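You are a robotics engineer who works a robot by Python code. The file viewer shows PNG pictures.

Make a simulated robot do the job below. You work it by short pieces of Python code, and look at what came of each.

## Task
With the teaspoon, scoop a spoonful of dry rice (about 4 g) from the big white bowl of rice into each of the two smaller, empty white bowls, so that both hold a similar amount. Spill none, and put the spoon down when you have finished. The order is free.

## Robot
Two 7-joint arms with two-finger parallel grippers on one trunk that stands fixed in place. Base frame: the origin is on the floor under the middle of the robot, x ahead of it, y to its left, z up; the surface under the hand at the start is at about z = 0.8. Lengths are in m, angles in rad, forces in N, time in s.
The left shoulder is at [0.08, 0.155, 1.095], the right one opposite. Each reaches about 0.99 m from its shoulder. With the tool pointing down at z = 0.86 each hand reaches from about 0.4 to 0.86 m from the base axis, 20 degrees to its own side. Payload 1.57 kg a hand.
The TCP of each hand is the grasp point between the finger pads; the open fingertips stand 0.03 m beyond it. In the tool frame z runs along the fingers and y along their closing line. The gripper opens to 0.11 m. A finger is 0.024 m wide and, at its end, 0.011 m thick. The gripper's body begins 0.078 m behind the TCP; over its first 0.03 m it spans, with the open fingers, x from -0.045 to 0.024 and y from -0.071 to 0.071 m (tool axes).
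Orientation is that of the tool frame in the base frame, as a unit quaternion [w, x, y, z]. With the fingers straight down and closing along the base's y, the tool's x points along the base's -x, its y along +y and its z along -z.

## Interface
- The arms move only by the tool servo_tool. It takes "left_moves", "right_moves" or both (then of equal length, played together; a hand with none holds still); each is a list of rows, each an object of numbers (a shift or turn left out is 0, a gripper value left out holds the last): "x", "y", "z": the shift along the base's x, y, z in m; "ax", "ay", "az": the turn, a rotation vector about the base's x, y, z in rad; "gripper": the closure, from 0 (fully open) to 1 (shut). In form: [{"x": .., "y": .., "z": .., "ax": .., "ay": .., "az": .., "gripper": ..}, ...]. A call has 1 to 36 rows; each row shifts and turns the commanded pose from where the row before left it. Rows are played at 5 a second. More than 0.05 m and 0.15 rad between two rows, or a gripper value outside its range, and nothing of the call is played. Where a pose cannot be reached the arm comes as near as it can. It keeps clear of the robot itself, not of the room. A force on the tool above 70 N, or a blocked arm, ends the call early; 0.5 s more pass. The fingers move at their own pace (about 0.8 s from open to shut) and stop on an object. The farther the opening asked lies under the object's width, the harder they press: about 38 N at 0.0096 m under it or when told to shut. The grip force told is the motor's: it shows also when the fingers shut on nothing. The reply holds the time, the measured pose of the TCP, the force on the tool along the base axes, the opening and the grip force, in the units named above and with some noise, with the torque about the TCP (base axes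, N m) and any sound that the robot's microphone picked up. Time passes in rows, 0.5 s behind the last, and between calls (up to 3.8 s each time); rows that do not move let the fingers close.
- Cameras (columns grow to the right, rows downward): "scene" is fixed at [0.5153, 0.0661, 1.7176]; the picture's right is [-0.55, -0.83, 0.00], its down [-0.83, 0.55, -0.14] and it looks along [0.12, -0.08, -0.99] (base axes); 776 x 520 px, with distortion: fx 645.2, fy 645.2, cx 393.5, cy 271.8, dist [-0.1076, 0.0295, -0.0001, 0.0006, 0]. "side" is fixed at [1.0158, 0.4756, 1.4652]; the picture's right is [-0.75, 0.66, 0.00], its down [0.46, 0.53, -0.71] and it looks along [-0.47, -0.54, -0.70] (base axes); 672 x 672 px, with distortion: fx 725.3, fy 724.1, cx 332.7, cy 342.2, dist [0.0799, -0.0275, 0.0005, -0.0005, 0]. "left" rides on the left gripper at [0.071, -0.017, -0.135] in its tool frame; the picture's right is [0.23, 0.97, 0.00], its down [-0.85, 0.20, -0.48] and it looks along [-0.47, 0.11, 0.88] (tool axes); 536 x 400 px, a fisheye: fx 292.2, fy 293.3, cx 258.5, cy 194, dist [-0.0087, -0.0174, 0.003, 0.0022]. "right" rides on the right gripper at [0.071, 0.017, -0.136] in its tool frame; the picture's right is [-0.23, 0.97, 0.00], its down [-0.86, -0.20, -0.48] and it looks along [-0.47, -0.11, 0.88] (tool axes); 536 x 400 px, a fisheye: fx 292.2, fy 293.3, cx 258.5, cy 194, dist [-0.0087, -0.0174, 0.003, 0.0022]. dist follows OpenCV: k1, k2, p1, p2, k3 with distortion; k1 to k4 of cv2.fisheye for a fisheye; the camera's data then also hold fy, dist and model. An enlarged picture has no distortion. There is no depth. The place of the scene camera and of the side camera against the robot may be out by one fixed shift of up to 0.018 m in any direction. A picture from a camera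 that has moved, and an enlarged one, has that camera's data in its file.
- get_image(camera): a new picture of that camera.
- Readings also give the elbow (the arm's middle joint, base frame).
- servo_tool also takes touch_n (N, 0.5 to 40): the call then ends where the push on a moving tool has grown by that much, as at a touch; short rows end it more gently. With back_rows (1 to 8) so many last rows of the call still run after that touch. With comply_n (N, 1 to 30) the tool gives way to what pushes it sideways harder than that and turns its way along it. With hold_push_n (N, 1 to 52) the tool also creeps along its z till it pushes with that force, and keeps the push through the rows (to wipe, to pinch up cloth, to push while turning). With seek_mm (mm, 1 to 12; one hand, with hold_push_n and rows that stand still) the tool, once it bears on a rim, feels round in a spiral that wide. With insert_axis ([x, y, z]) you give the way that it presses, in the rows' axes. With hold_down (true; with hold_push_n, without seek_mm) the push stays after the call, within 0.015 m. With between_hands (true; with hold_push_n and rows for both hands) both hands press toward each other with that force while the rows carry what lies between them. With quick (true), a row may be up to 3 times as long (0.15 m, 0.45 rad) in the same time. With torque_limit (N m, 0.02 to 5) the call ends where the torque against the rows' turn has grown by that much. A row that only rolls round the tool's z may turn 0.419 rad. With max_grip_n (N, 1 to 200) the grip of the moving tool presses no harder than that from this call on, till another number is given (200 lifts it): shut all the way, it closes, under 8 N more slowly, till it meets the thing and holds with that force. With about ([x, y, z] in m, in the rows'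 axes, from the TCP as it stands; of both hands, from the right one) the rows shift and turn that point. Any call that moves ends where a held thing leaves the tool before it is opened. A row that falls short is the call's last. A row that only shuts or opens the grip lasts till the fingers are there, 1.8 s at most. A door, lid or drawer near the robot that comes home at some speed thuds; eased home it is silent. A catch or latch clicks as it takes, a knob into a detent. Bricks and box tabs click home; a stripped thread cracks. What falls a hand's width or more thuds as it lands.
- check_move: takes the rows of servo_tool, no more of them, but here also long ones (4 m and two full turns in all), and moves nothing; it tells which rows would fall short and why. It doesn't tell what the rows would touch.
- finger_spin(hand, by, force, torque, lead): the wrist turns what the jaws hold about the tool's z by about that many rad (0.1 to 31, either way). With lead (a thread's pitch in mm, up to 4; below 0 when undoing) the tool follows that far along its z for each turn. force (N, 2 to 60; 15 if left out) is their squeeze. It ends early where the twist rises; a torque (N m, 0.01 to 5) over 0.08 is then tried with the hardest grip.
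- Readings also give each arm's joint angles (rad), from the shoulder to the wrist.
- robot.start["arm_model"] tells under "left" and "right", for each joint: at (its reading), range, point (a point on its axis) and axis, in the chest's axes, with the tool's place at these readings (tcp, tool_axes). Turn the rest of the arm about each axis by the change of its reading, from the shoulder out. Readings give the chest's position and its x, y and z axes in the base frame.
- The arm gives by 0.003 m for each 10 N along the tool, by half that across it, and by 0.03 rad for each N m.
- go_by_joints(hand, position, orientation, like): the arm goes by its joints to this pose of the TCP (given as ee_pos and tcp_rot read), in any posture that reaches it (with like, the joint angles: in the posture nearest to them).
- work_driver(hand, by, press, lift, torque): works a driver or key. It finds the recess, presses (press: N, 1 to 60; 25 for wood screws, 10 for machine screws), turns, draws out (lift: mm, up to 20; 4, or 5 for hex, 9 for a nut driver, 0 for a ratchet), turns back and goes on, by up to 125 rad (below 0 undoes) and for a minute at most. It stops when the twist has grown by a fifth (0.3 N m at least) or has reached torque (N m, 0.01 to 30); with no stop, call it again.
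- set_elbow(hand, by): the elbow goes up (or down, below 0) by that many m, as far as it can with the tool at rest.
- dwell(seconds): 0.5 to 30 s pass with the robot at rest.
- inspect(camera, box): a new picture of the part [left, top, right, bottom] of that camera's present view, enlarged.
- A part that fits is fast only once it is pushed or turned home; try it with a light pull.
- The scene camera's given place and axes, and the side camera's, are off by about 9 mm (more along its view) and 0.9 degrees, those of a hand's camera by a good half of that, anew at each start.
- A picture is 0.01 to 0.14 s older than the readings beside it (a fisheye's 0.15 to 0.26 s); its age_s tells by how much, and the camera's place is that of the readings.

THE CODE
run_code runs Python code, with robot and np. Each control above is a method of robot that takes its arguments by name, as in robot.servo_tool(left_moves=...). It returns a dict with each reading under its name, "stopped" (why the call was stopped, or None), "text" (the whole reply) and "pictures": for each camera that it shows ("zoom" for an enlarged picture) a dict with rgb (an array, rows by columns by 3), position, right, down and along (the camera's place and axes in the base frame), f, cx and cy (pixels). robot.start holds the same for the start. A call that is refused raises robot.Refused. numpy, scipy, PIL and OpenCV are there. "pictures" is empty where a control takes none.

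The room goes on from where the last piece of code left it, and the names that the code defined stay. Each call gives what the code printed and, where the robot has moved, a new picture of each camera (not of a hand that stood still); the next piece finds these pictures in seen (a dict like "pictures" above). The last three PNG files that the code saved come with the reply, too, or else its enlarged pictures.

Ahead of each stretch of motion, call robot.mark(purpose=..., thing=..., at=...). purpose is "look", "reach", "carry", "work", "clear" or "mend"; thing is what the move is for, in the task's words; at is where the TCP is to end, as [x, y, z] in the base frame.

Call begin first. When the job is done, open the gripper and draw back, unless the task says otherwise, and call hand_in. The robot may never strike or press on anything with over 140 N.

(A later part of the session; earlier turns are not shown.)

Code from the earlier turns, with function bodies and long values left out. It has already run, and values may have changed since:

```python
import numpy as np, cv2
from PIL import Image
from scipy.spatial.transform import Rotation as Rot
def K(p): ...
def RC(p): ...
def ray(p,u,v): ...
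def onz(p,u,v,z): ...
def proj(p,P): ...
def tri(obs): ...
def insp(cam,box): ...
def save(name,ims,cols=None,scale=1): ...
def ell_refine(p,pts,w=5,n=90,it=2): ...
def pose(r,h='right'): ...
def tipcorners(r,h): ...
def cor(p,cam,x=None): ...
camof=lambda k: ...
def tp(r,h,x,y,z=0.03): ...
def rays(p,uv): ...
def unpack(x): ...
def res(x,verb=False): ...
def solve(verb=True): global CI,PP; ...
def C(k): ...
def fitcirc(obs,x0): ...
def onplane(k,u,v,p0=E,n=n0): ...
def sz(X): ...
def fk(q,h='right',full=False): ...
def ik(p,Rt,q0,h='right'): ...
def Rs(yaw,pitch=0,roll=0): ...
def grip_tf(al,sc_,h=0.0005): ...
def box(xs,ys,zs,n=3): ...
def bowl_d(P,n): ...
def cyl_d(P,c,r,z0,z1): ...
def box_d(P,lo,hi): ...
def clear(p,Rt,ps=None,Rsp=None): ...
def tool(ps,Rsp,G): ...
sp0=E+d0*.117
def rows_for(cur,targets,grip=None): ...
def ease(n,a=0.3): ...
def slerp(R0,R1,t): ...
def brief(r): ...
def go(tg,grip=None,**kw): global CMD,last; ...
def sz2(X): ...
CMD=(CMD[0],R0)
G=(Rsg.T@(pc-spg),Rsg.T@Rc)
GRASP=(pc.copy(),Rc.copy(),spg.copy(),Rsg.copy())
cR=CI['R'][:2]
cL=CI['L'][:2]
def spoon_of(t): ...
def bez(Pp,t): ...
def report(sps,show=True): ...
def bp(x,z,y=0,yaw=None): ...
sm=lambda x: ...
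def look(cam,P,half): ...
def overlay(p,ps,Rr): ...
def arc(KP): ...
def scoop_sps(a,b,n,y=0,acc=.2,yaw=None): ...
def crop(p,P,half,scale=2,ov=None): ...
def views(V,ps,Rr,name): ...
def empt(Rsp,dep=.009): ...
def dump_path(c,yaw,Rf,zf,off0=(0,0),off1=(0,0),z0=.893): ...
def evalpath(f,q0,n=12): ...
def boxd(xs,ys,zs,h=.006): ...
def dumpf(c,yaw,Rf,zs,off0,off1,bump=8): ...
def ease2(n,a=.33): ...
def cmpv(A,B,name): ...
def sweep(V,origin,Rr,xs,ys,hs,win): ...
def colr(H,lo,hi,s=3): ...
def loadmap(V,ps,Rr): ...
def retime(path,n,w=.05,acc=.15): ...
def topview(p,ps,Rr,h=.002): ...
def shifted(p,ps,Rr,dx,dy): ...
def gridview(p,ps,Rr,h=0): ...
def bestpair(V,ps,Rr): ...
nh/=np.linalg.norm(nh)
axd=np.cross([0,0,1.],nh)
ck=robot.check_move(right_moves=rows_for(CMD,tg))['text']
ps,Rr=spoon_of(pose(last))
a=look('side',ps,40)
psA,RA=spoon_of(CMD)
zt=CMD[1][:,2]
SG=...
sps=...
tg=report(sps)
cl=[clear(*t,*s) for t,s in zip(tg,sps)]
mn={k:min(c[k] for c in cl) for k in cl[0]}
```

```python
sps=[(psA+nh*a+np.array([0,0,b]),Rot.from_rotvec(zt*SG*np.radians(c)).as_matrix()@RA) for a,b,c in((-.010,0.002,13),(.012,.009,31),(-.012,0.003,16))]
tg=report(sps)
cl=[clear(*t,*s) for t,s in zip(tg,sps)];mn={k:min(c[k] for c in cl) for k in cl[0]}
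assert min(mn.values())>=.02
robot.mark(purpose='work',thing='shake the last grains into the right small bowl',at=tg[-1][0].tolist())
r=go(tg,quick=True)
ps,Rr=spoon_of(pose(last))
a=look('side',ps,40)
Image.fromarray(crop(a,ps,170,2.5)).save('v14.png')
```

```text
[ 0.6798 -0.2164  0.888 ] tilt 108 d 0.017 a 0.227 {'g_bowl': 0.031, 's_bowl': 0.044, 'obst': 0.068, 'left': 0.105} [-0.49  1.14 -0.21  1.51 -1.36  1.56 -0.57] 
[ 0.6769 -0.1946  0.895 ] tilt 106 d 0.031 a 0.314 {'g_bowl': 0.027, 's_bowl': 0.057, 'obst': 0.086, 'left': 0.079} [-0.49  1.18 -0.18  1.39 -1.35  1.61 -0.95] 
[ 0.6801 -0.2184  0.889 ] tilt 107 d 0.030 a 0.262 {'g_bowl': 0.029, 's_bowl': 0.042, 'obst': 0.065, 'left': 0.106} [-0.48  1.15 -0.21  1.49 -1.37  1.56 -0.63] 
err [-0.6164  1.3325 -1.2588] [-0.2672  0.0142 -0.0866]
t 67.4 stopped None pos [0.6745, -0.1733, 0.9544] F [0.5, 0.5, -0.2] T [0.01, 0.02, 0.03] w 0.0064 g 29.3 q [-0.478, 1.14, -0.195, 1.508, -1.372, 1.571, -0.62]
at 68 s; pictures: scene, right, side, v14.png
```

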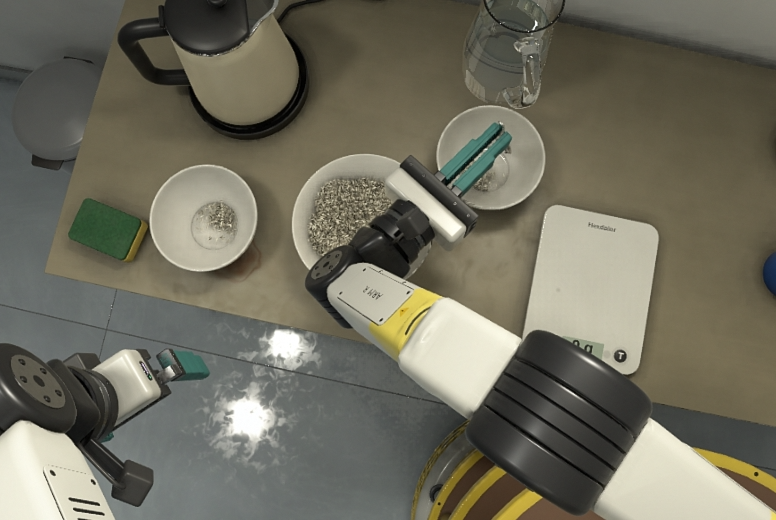

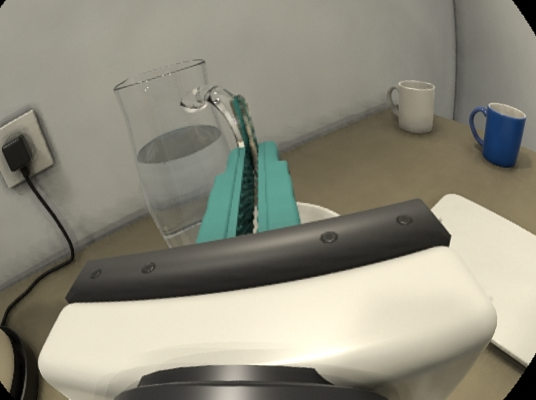

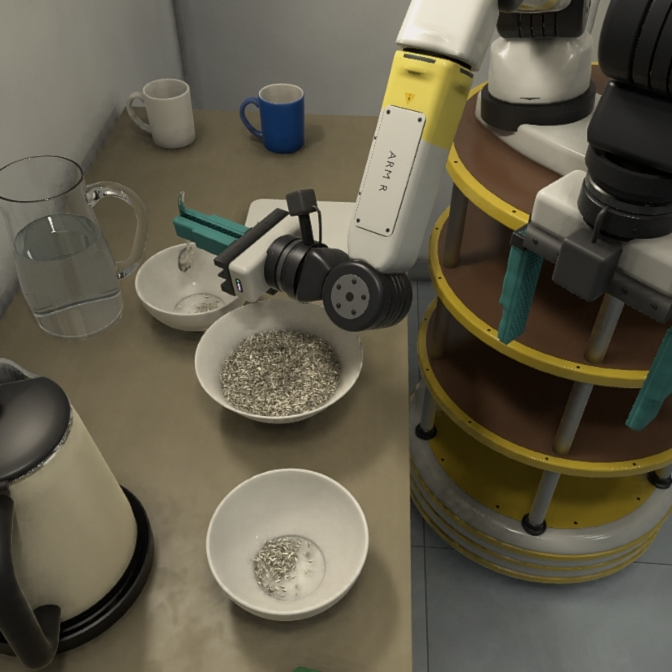

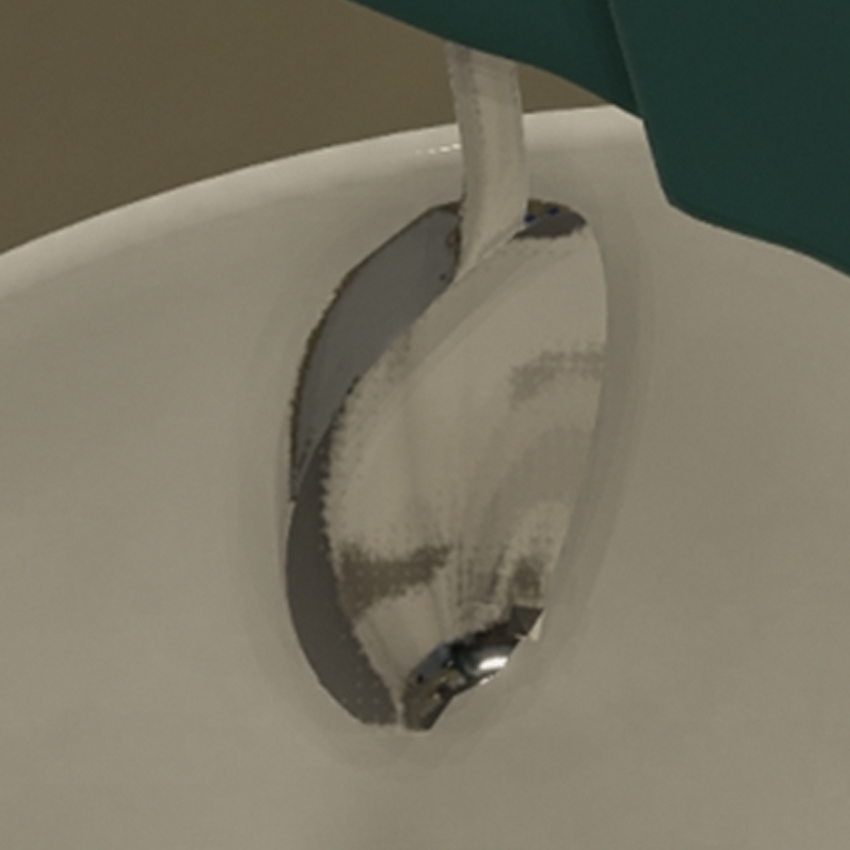

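```python
put=(sp0+GRASP[2])/2;put[2]=GRASP[2][2];YP=-40.
print(put)
psA,RA=spoon_of(CMD);hov=put+[0,0,.012];RP=Rs(YP)
path=[(bez([psA,psA+[-.005,0,.05],hov+[.0,-.02,.17],hov],t),slerp(RA,RP,np.interp(t,[0,.9,1],[0,1,1]) if False else np.sin(min(1,t/.93)*np.pi/2)**1.0)) for t in np.linspace(0,1,300)]
sps=retime(path,28,w=.11,acc=.16)
tg=report(sps)
cl=[clear(*t,*s) for t,s in zip(tg,sps)];mn={k:min(c[k] for c in cl) for k in cl[0]};print(mn)
print(robot.check_move(right_moves=rows_for(CMD,tg))['text'])
```

```text
[ 0.5763 -0.1114  0.8109]
[ 0.68   -0.2184  0.8896] tilt 107 d 0.001 a 0.018 {'g_bowl': 0.03, 's_bowl': 0.042, 'obst': 0.065, 'left': 0.107} [-0.47  1.14 -0.19  1.49 -1.36  1.57 -0.62] 
[ 0.6798 -0.2183  0.8913] tilt 106 d 0.003 a 0.054 {'g_bowl': 0.036, 's_bowl': 0.043, 'obst': 0.065, 'left': 0.109} [-0.47  1.14 -0.19  1.47 -1.34  1.58 -0.6 ] 
[ 0.6793 -0.2181  0.8941] tilt 105 d 0.005 a 0.090 {'g_bowl': 0.043, 's_bowl': 0.044, 'obst': 0.065, 'left': 0.112} [-0.46  1.13 -0.19  1.45 -1.3   1.59 -0.55] 
[ 0.6782 -0.2174  0.8981] tilt 102 d 0.007 a 0.126 {'g_bowl': 0.05, 's_bowl': 0.046, 'obst': 0.067, 'left': 0.116} [-0.44  1.11 -0.18  1.42 -1.24  1.61 -0.49] 
[ 0.6764 -0.2162  0.903 ] tilt 98 d 0.009 a 0.157 {'g_bowl': 0.055, 's_bowl': 0.05, 'obst': 0.07, 'left': 0.118} [-0.43  1.09 -0.17  1.39 -1.17  1.62 -0.4 ] 
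[ 0.674  -0.2144  0.908 ] tilt 94 d 0.009 a 0.160 {'g_bowl': 0.057, 's_bowl': 0.054, 'obst': 0.075, 'left': 0.113} [-0.42  1.06 -0.16  1.38 -1.1   1.62 -0.3 ] 
[ 0.671  -0.2121  0.9128] tilt 89 d 0.009 a 0.159 {'g_bowl': 0.06, 's_bowl': 0.058, 'obst': 0.082, 'left': 0.109} [-0.4   1.02 -0.15  1.38 -1.03  1.61 -0.2 ] 
[ 0.6676 -0.2094  0.9173] tilt 83 d 0.009 a 0.158 {'g_bowl': 0.065, 's_bowl': 0.061, 'obst': 0.09, 'left': 0.112} [-0.39  0.98 -0.14  1.39 -0.96  1.6  -0.09] 
[ 0.6638 -0.2062  0.9217] tilt 77 d 0.009 a 0.157 {'g_bowl': 0.072, 's_bowl': 0.063, 'obst': 0.099, 'left': 0.118} [-0.38  0.94 -0.13  1.41 -0.9   1.57  0.02] 
[ 0.6595 -0.2025  0.9258] tilt 71 d 0.010 a 0.156 {'g_bowl': 0.081, 's_bowl': 0.064, 'obst': 0.108, 'left': 0.126} [-0.37  0.89 -0.13  1.44 -0.84  1.53  0.14] 
[ 0.6547 -0.1984  0.9294] tilt 65 d 0.010 a 0.155 {'g_bowl': 0.086, 's_bowl': 0.064, 'obst': 0.118, 'left': 0.135} [-0.36  0.84 -0.12  1.49 -0.78  1.47  0.26] 
[ 0.6495 -0.1938  0.9327] tilt 58 d 0.011 a 0.153 {'g_bowl': 0.086, 's_bowl': 0.063, 'obst': 0.128, 'left': 0.146} [-0.36  0.79 -0.12  1.54 -0.73  1.41  0.38] 
[ 0.6439 -0.1888  0.9353] tilt 51 d 0.011 a 0.152 {'g_bowl': 0.086, 's_bowl': 0.062, 'obst': 0.136, 'left': 0.157} [-0.36  0.73 -0.12  1.6  -0.69  1.33  0.5 ] 
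[ 0.6379 -0.1833  0.9373] tilt 45 d 0.012 a 0.150 {'g_bowl': 0.087, 's_bowl': 0.061, 'obst': 0.146, 'left': 0.165} [-0.36  0.68 -0.12  1.67 -0.65  1.25  0.62] 
[ 0.6315 -0.1773  0.9384] tilt 38 d 0.012 a 0.148 {'g_bowl': 0.088, 's_bowl': 0.06, 'obst': 0.159, 'left': 0.168} [-0.37  0.63 -0.13  1.74 -0.62  1.15  0.74] 
[ 0.6247 -0.1708  0.9383] tilt 32 d 0.013 a 0.145 {'g_bowl': 0.09, 's_bowl': 0.058, 'obst': 0.173, 'left': 0.17} [-0.39  0.58 -0.14  1.82 -0.61  1.05  0.87] 
[ 0.6175 -0.1638  0.9367] tilt 25 d 0.014 a 0.141 {'g_bowl': 0.092, 's_bowl': 0.055, 'obst': 0.188, 'left': 0.171} [-0.41  0.54 -0.15  1.9  -0.6   0.94  1.  ] 
[ 0.61   -0.1563  0.9332] tilt 19 d 0.015 a 0.134 {'g_bowl': 0.094, 's_bowl': 0.052, 'obst': 0.205, 'left': 0.173} [-0.44  0.51 -0.18  1.97 -0.61  0.83  1.15] 
[ 0.6024 -0.1484  0.927 ] tilt 13 d 0.016 a 0.123 {'g_bowl': 0.088, 's_bowl': 0.049, 'obst': 0.219, 'left': 0.174} [-0.48  0.49 -0.21  2.05 -0.64  0.72  1.3 ] 
[ 0.5951 -0.1404  0.9177] tilt 8 d 0.017 a 0.107 {'g_bowl': 0.081, 's_bowl': 0.045, 'obst': 0.231, 'left': 0.176} [-0.54  0.49 -0.25  2.11 -0.69  0.61  1.46] 
[ 0.5886 -0.1327  0.9051] tilt 4 d 0.018 a 0.082 {'g_bowl': 0.075, 's_bowl': 0.039, 'obst': 0.241, 'left': 0.176} [-0.6   0.51 -0.3   2.16 -0.74  0.51  1.62] 
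[ 0.5835 -0.1261  0.8898] tilt 2 d 0.019 a 0.054 {'g_bowl': 0.07, 's_bowl': 0.034, 'obst': 0.25, 'left': 0.176} [-0.66  0.54 -0.36  2.2  -0.8   0.43  1.75] 
[ 0.5799 -0.1207  0.8728] tilt 0 d 0.019 a 0.028 {'g_bowl': 0.067, 's_bowl': 0.034, 'obst': 0.256, 'left': 0.175} [-0.71  0.59 -0.41  2.22 -0.84  0.35  1.85] 
[ 0.5777 -0.1165  0.8554] tilt 0 d 0.018 a 0.008 {'g_bowl': 0.067, 's_bowl': 0.041, 'obst': 0.261, 'left': 0.174} [-0.75  0.65 -0.44  2.23 -0.87  0.3   1.92] 
[ 0.5767 -0.1139  0.8412] tilt nan d 0.014 a 0.000 {'g_bowl': 0.07, 's_bowl': 0.047, 'obst': 0.263, 'left': 0.172} [-0.77  0.69 -0.47  2.23 -0.88  0.26  1.96] 
[ 0.5764 -0.1124  0.831 ] tilt nan d 0.010 a 0.000 {'g_bowl': 0.064, 's_bowl': 0.051, 'obst': 0.265, 'left': 0.171} [-0.79  0.72 -0.49  2.23 -0.89  0.23  1.98] 
[ 0.5763 -0.1116  0.8249] tilt nan d 0.006 a 0.000 {'g_bowl': 0.059, 's_bowl': 0.053, 'obst': 0.265, 'left': 0.17} [-0.8   0.74 -0.5   2.23 -0.9   0.21  1.99] 
[ 0.5763 -0.1114  0.8229] tilt nan d 0.002 a 0.000 {'g_bowl': 0.057, 's_bowl': 0.054, 'obst': 0.265, 'left': 0.17} [-0.8   0.75 -0.5   2.22 -0.9   0.2   2.  ] 
{'g_bowl': 0.03, 's_bowl': 0.034, 'obst': 0.065, 'left': 0.107}
every row is in reach
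at 68 s; pictures: scene, side
```

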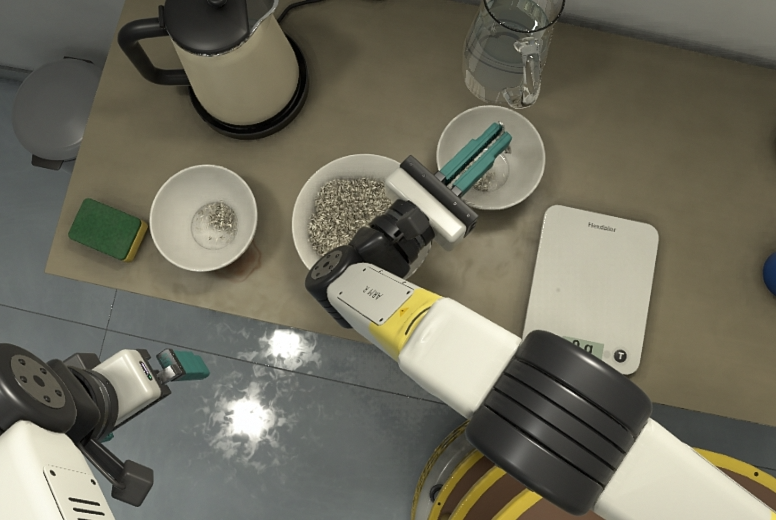

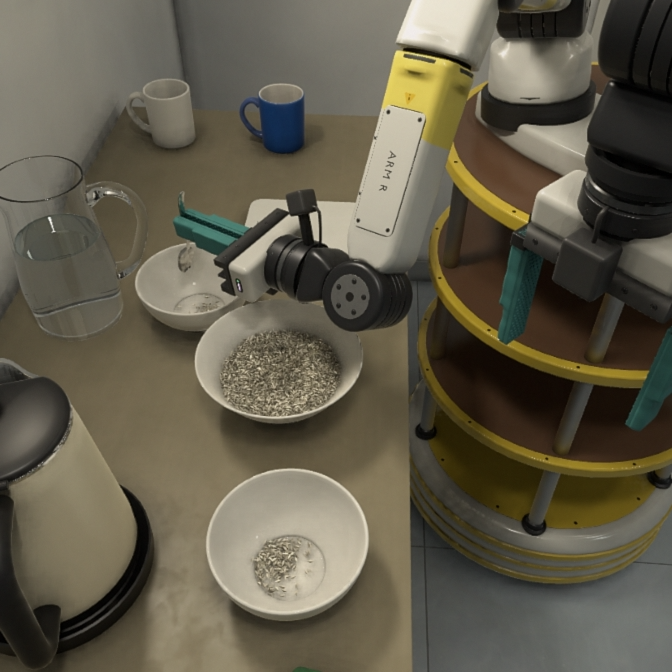

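```python
sps=retime(path,31,w=.11,acc=.15)
tg=report(sps,False)
print(max(Rot.from_matrix(a[1]@b[1].T).magnitude() for a,b in zip(tg,tg[1:])))
robot.mark(purpose='carry',thing='teaspoon to its place on the table',at=tool(put,RP,G)[0].tolist())
r=go(tg)
def floorview(p,c,z=.812,h=.045):
    X,Y=np.meshgrid(np.arange(-h,h,.00011),np.arange(h,-h,-.00011))
    uv=proj(p,np.c_[c[0]+X.ravel(),c[1]+Y.ravel(),np.full(X.size,z)]).astype(np.float32)
    return cv2.remap(p['rgb'],uv[:,0].reshape(X.shape),uv[:,1].reshape(X.shape),cv2.INTER_CUBIC)
FL=floorview(look('scene',np.r_[cL,.812],44),cL);FR=floorview(look('scene',np.r_[cR,.812],44),cR)
save('v15.png',[FL,FR])
```

```text
0.14310905250591804
err [ 0.6869 -0.3953  0.8   ] [-0.1878  0.0489 -0.2086]
t 74.1 stopped None pos [0.5182, -0.0622, 0.8453] F [-0.3, 0.0, -0.1] T [0.02, 0.03, 0.02] w 0.0064 g 28.8 q [-0.824, 0.754, -0.524, 2.232, -0.857, 0.192, 1.97]
at 74 s; pictures: scene, right, side, v15.png
```

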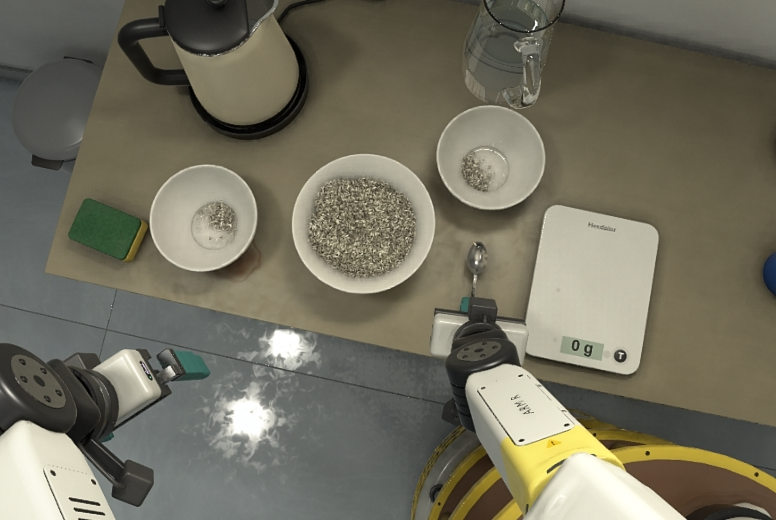

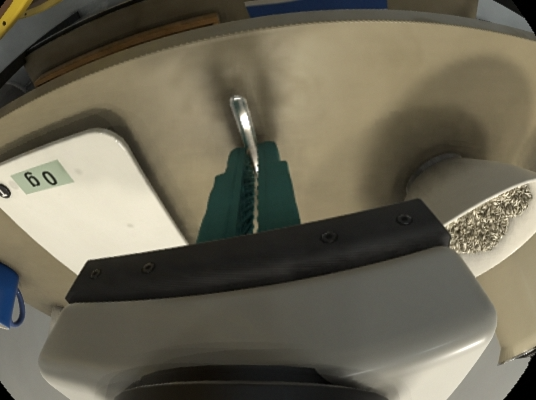

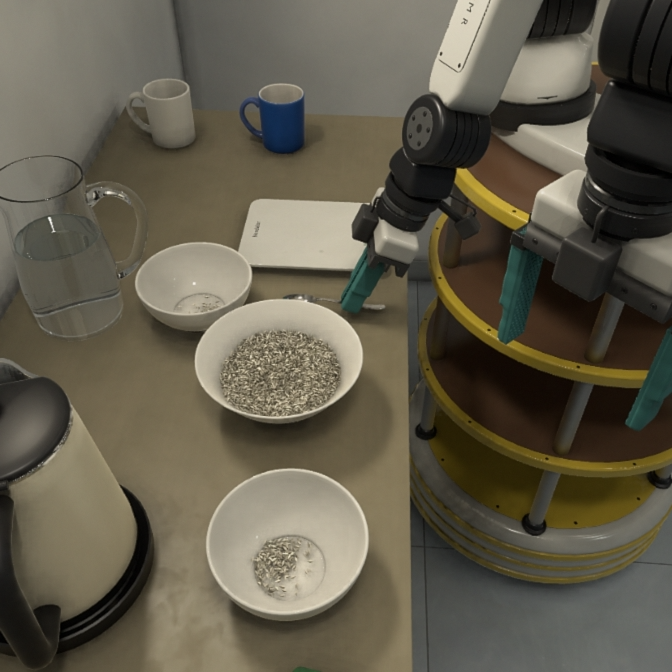

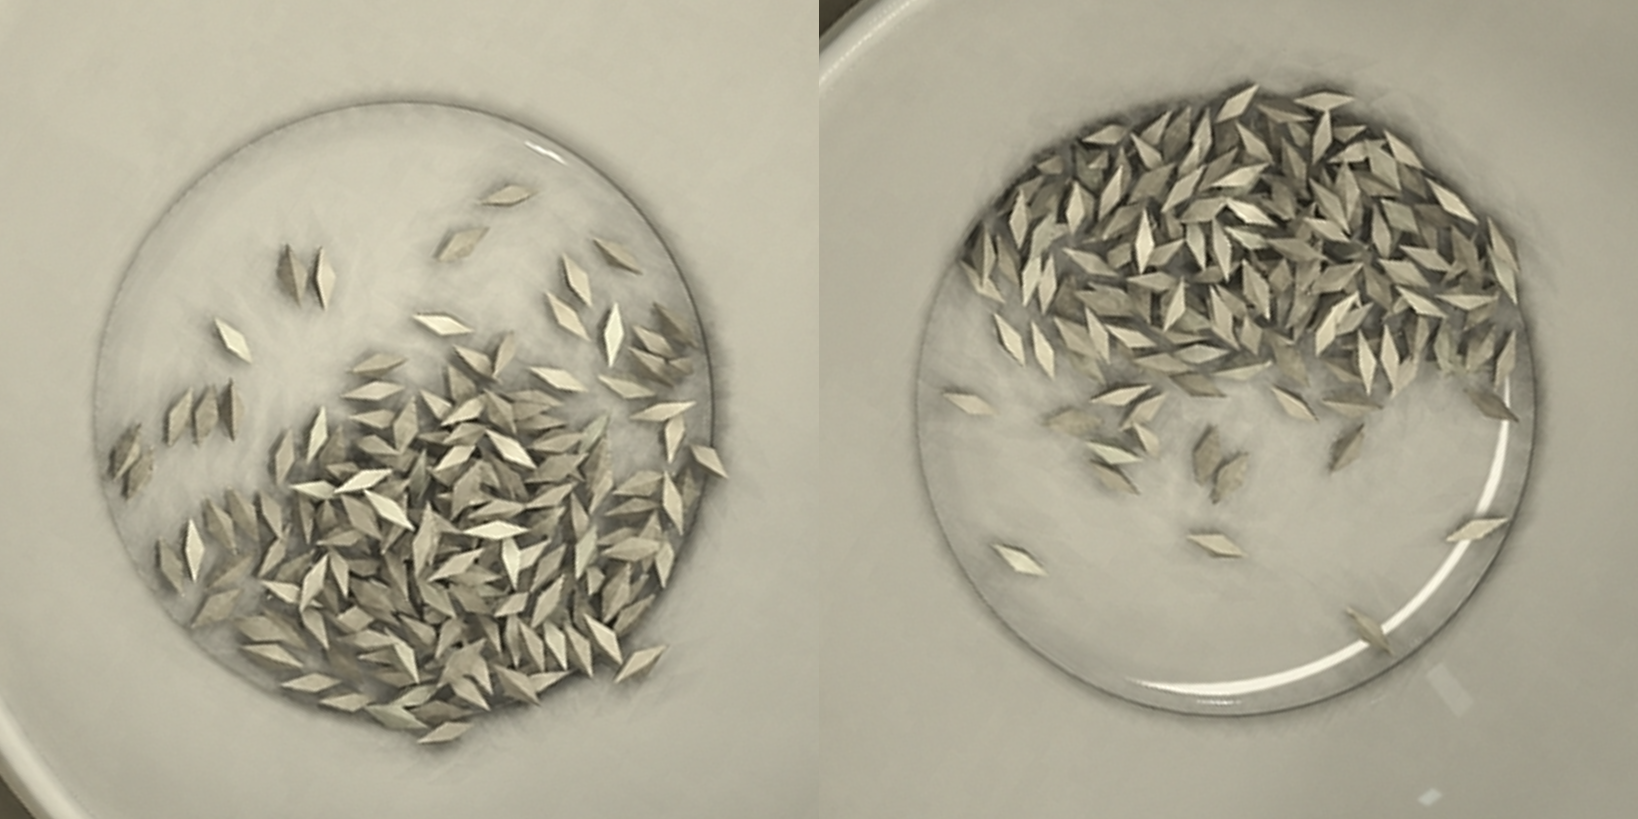

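```python
p0,R0=CMD
dz=np.cumsum([.004,.004,.002,.001,.001,.0008,.0007])
robot.mark(purpose='carry',thing='teaspoon to its place on the table',at=(p0-[0,0,.012]).tolist())
r=go([(p0-[0,0,z],R0) for z in dz],touch_n=2.5)
ps,Rr=spoon_of(pose(last))
save('v16.png',[look('side',ps-Rr[:,0]*.05,60),cor(insp('right',[190,80,330,220]),'right')])
```

```text
err [0.9869 0.5047 2.5   ] [-0.1878  0.0489 -0.2086]
t 75.9 stopped stopped in row 6 (right hand): the force on the tool changed by as much as was asked; the commanded pose now lies on the row's line, as far along as the tool got pos [0.5185, -0.0613, 0.8335] F [0.1, 0.1, 0.1] T [0.0, 0.03, 0.0] w 0.0064 g 28.6 q [-0.836, 0.792, -0.543, 2.229, -0.855, 0.155, 1.984]
at 76 s; pictures: scene, right, side, v16.png
```

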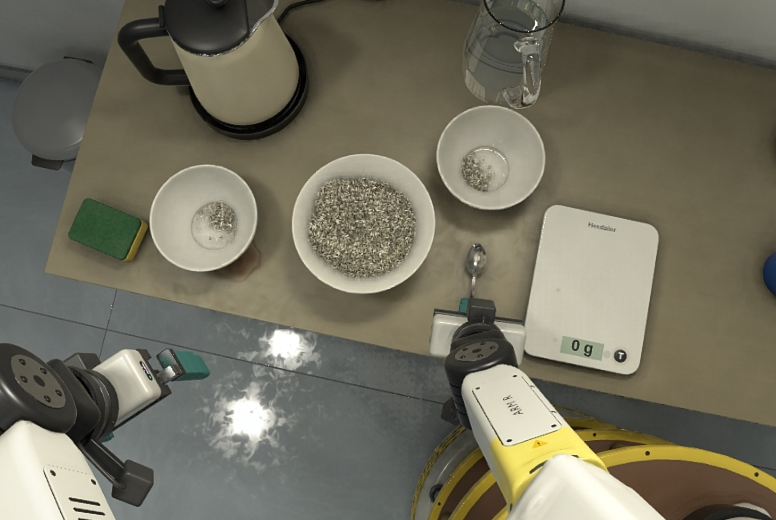

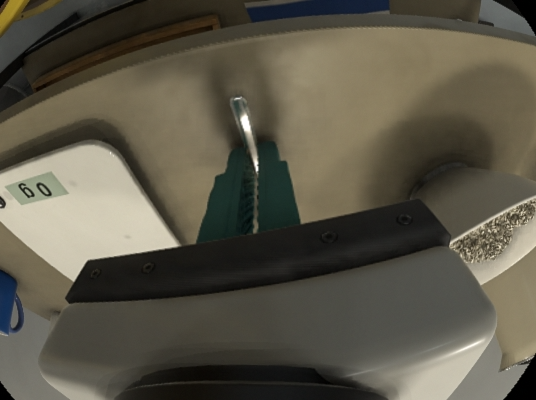

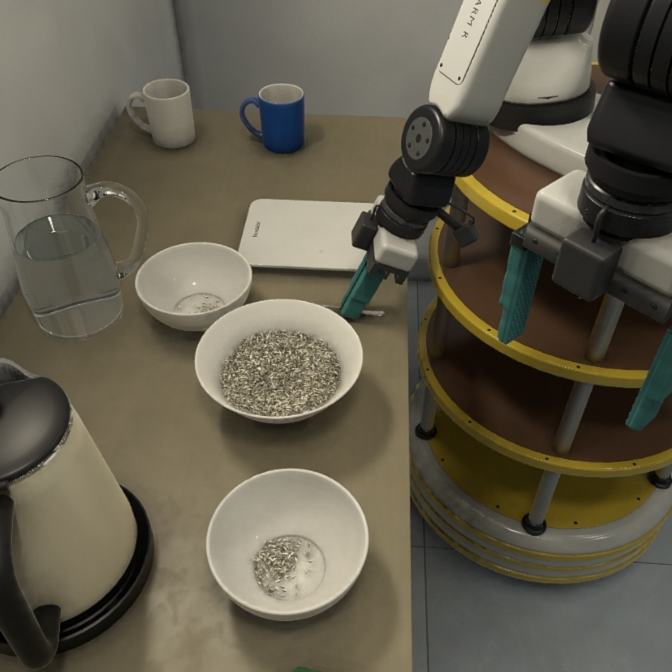

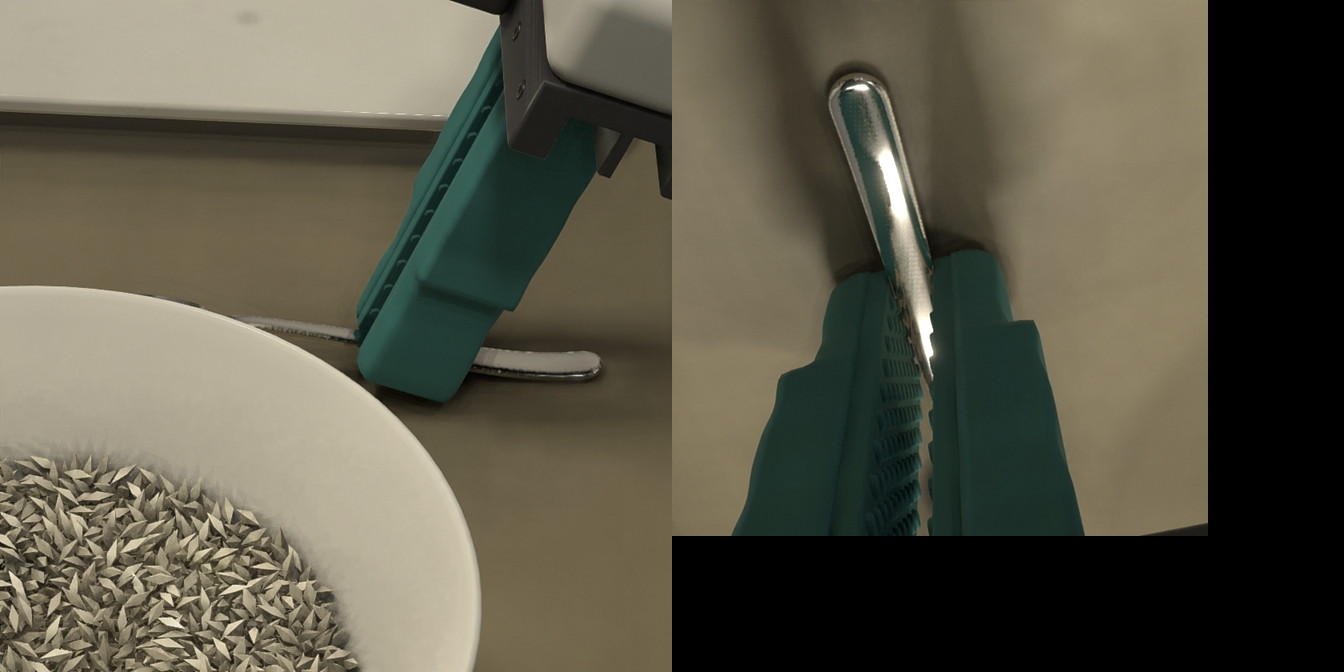

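```python
p0=CMD[0];CMD=(p0,R0)
end=p0+np.array([-.02,-.07,.17])
tg=[(p0,R0)]*4+[(bez([p0,p0+[0,0,.10],end],t),R0) for t in ease(9,.35)]
gr=[.88,.8,.74,.74]+[.74,.74,.7,.55,.35,.15,0,0,0]
ck=robot.check_move(right_moves=rows_for(CMD,tg,gr))['text'];print(ck);assert 'every row' in ck
robot.mark(purpose='clear',thing='teaspoon',at=end.tolist())
r=go(tg,grip=gr)
save('f1.png',[insp('scene',[130,140,370,310]),insp('scene',[340,95,580,265]),insp('scene',[380,200,590,360]),insp('right',[120,0,420,240])],cols=2)
save('f2.png',[insp('side',[170,380,410,640]),insp('side',[110,210,410,450])])
```

```text
every row is in reach
err [-0.6  0.  -0.8] [0.1344 0.0733 0.0955]
t 79.8 stopped None pos [0.4979, -0.1313, 1.0027] F [0.0, -0.5, 0.5] T [-0.03, 0.0, 0.06] w 0.1098 g 0.1 q [-0.665, 0.229, -0.417, 2.286, -0.731, 0.576, 1.559]
at 80 s; pictures: scene, right, side, f1.png, f2.png
```

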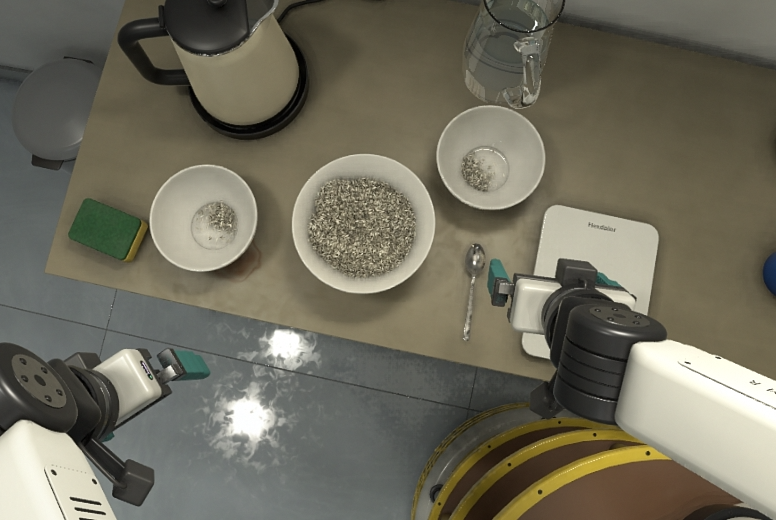

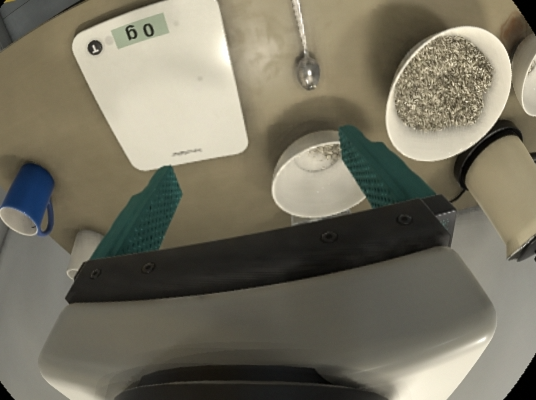

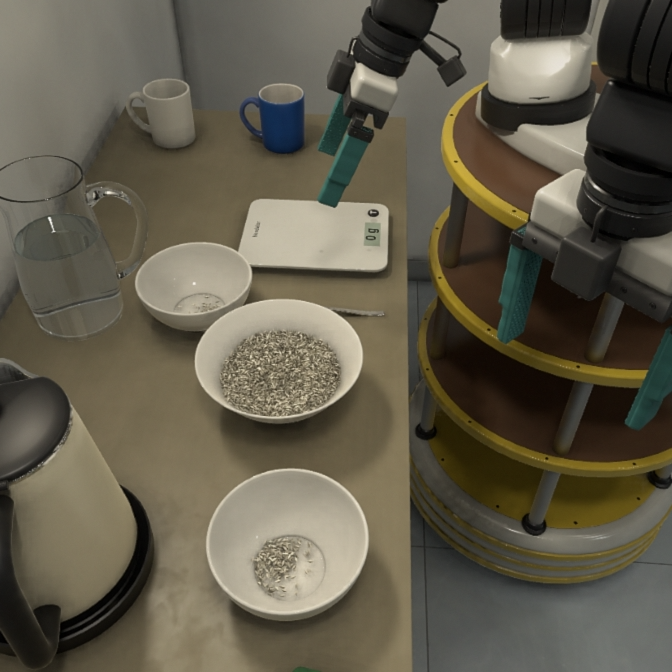

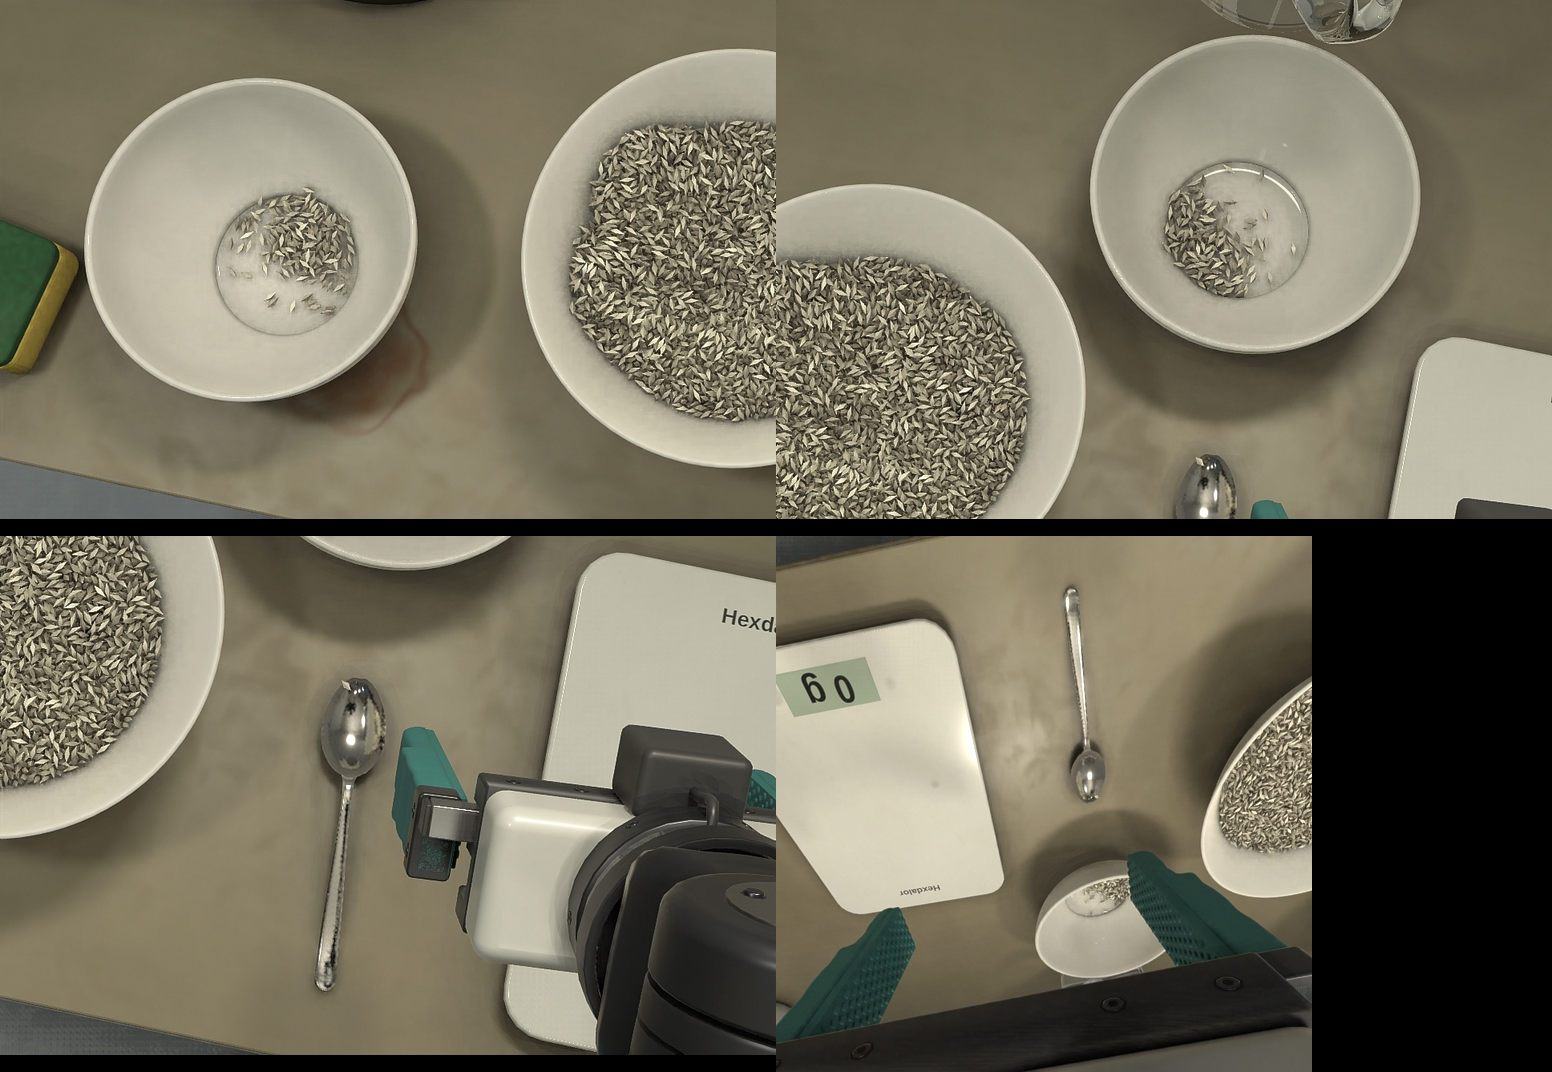

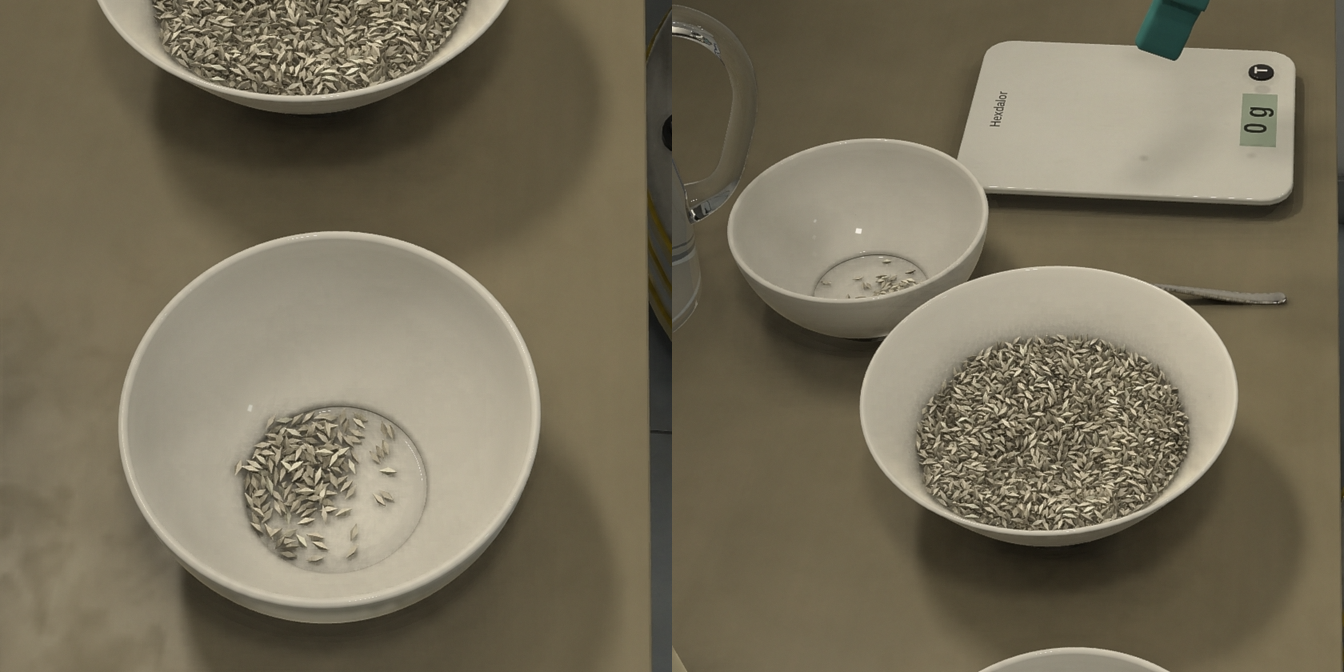

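Request:
hand_in()

```text
Handed in.
```

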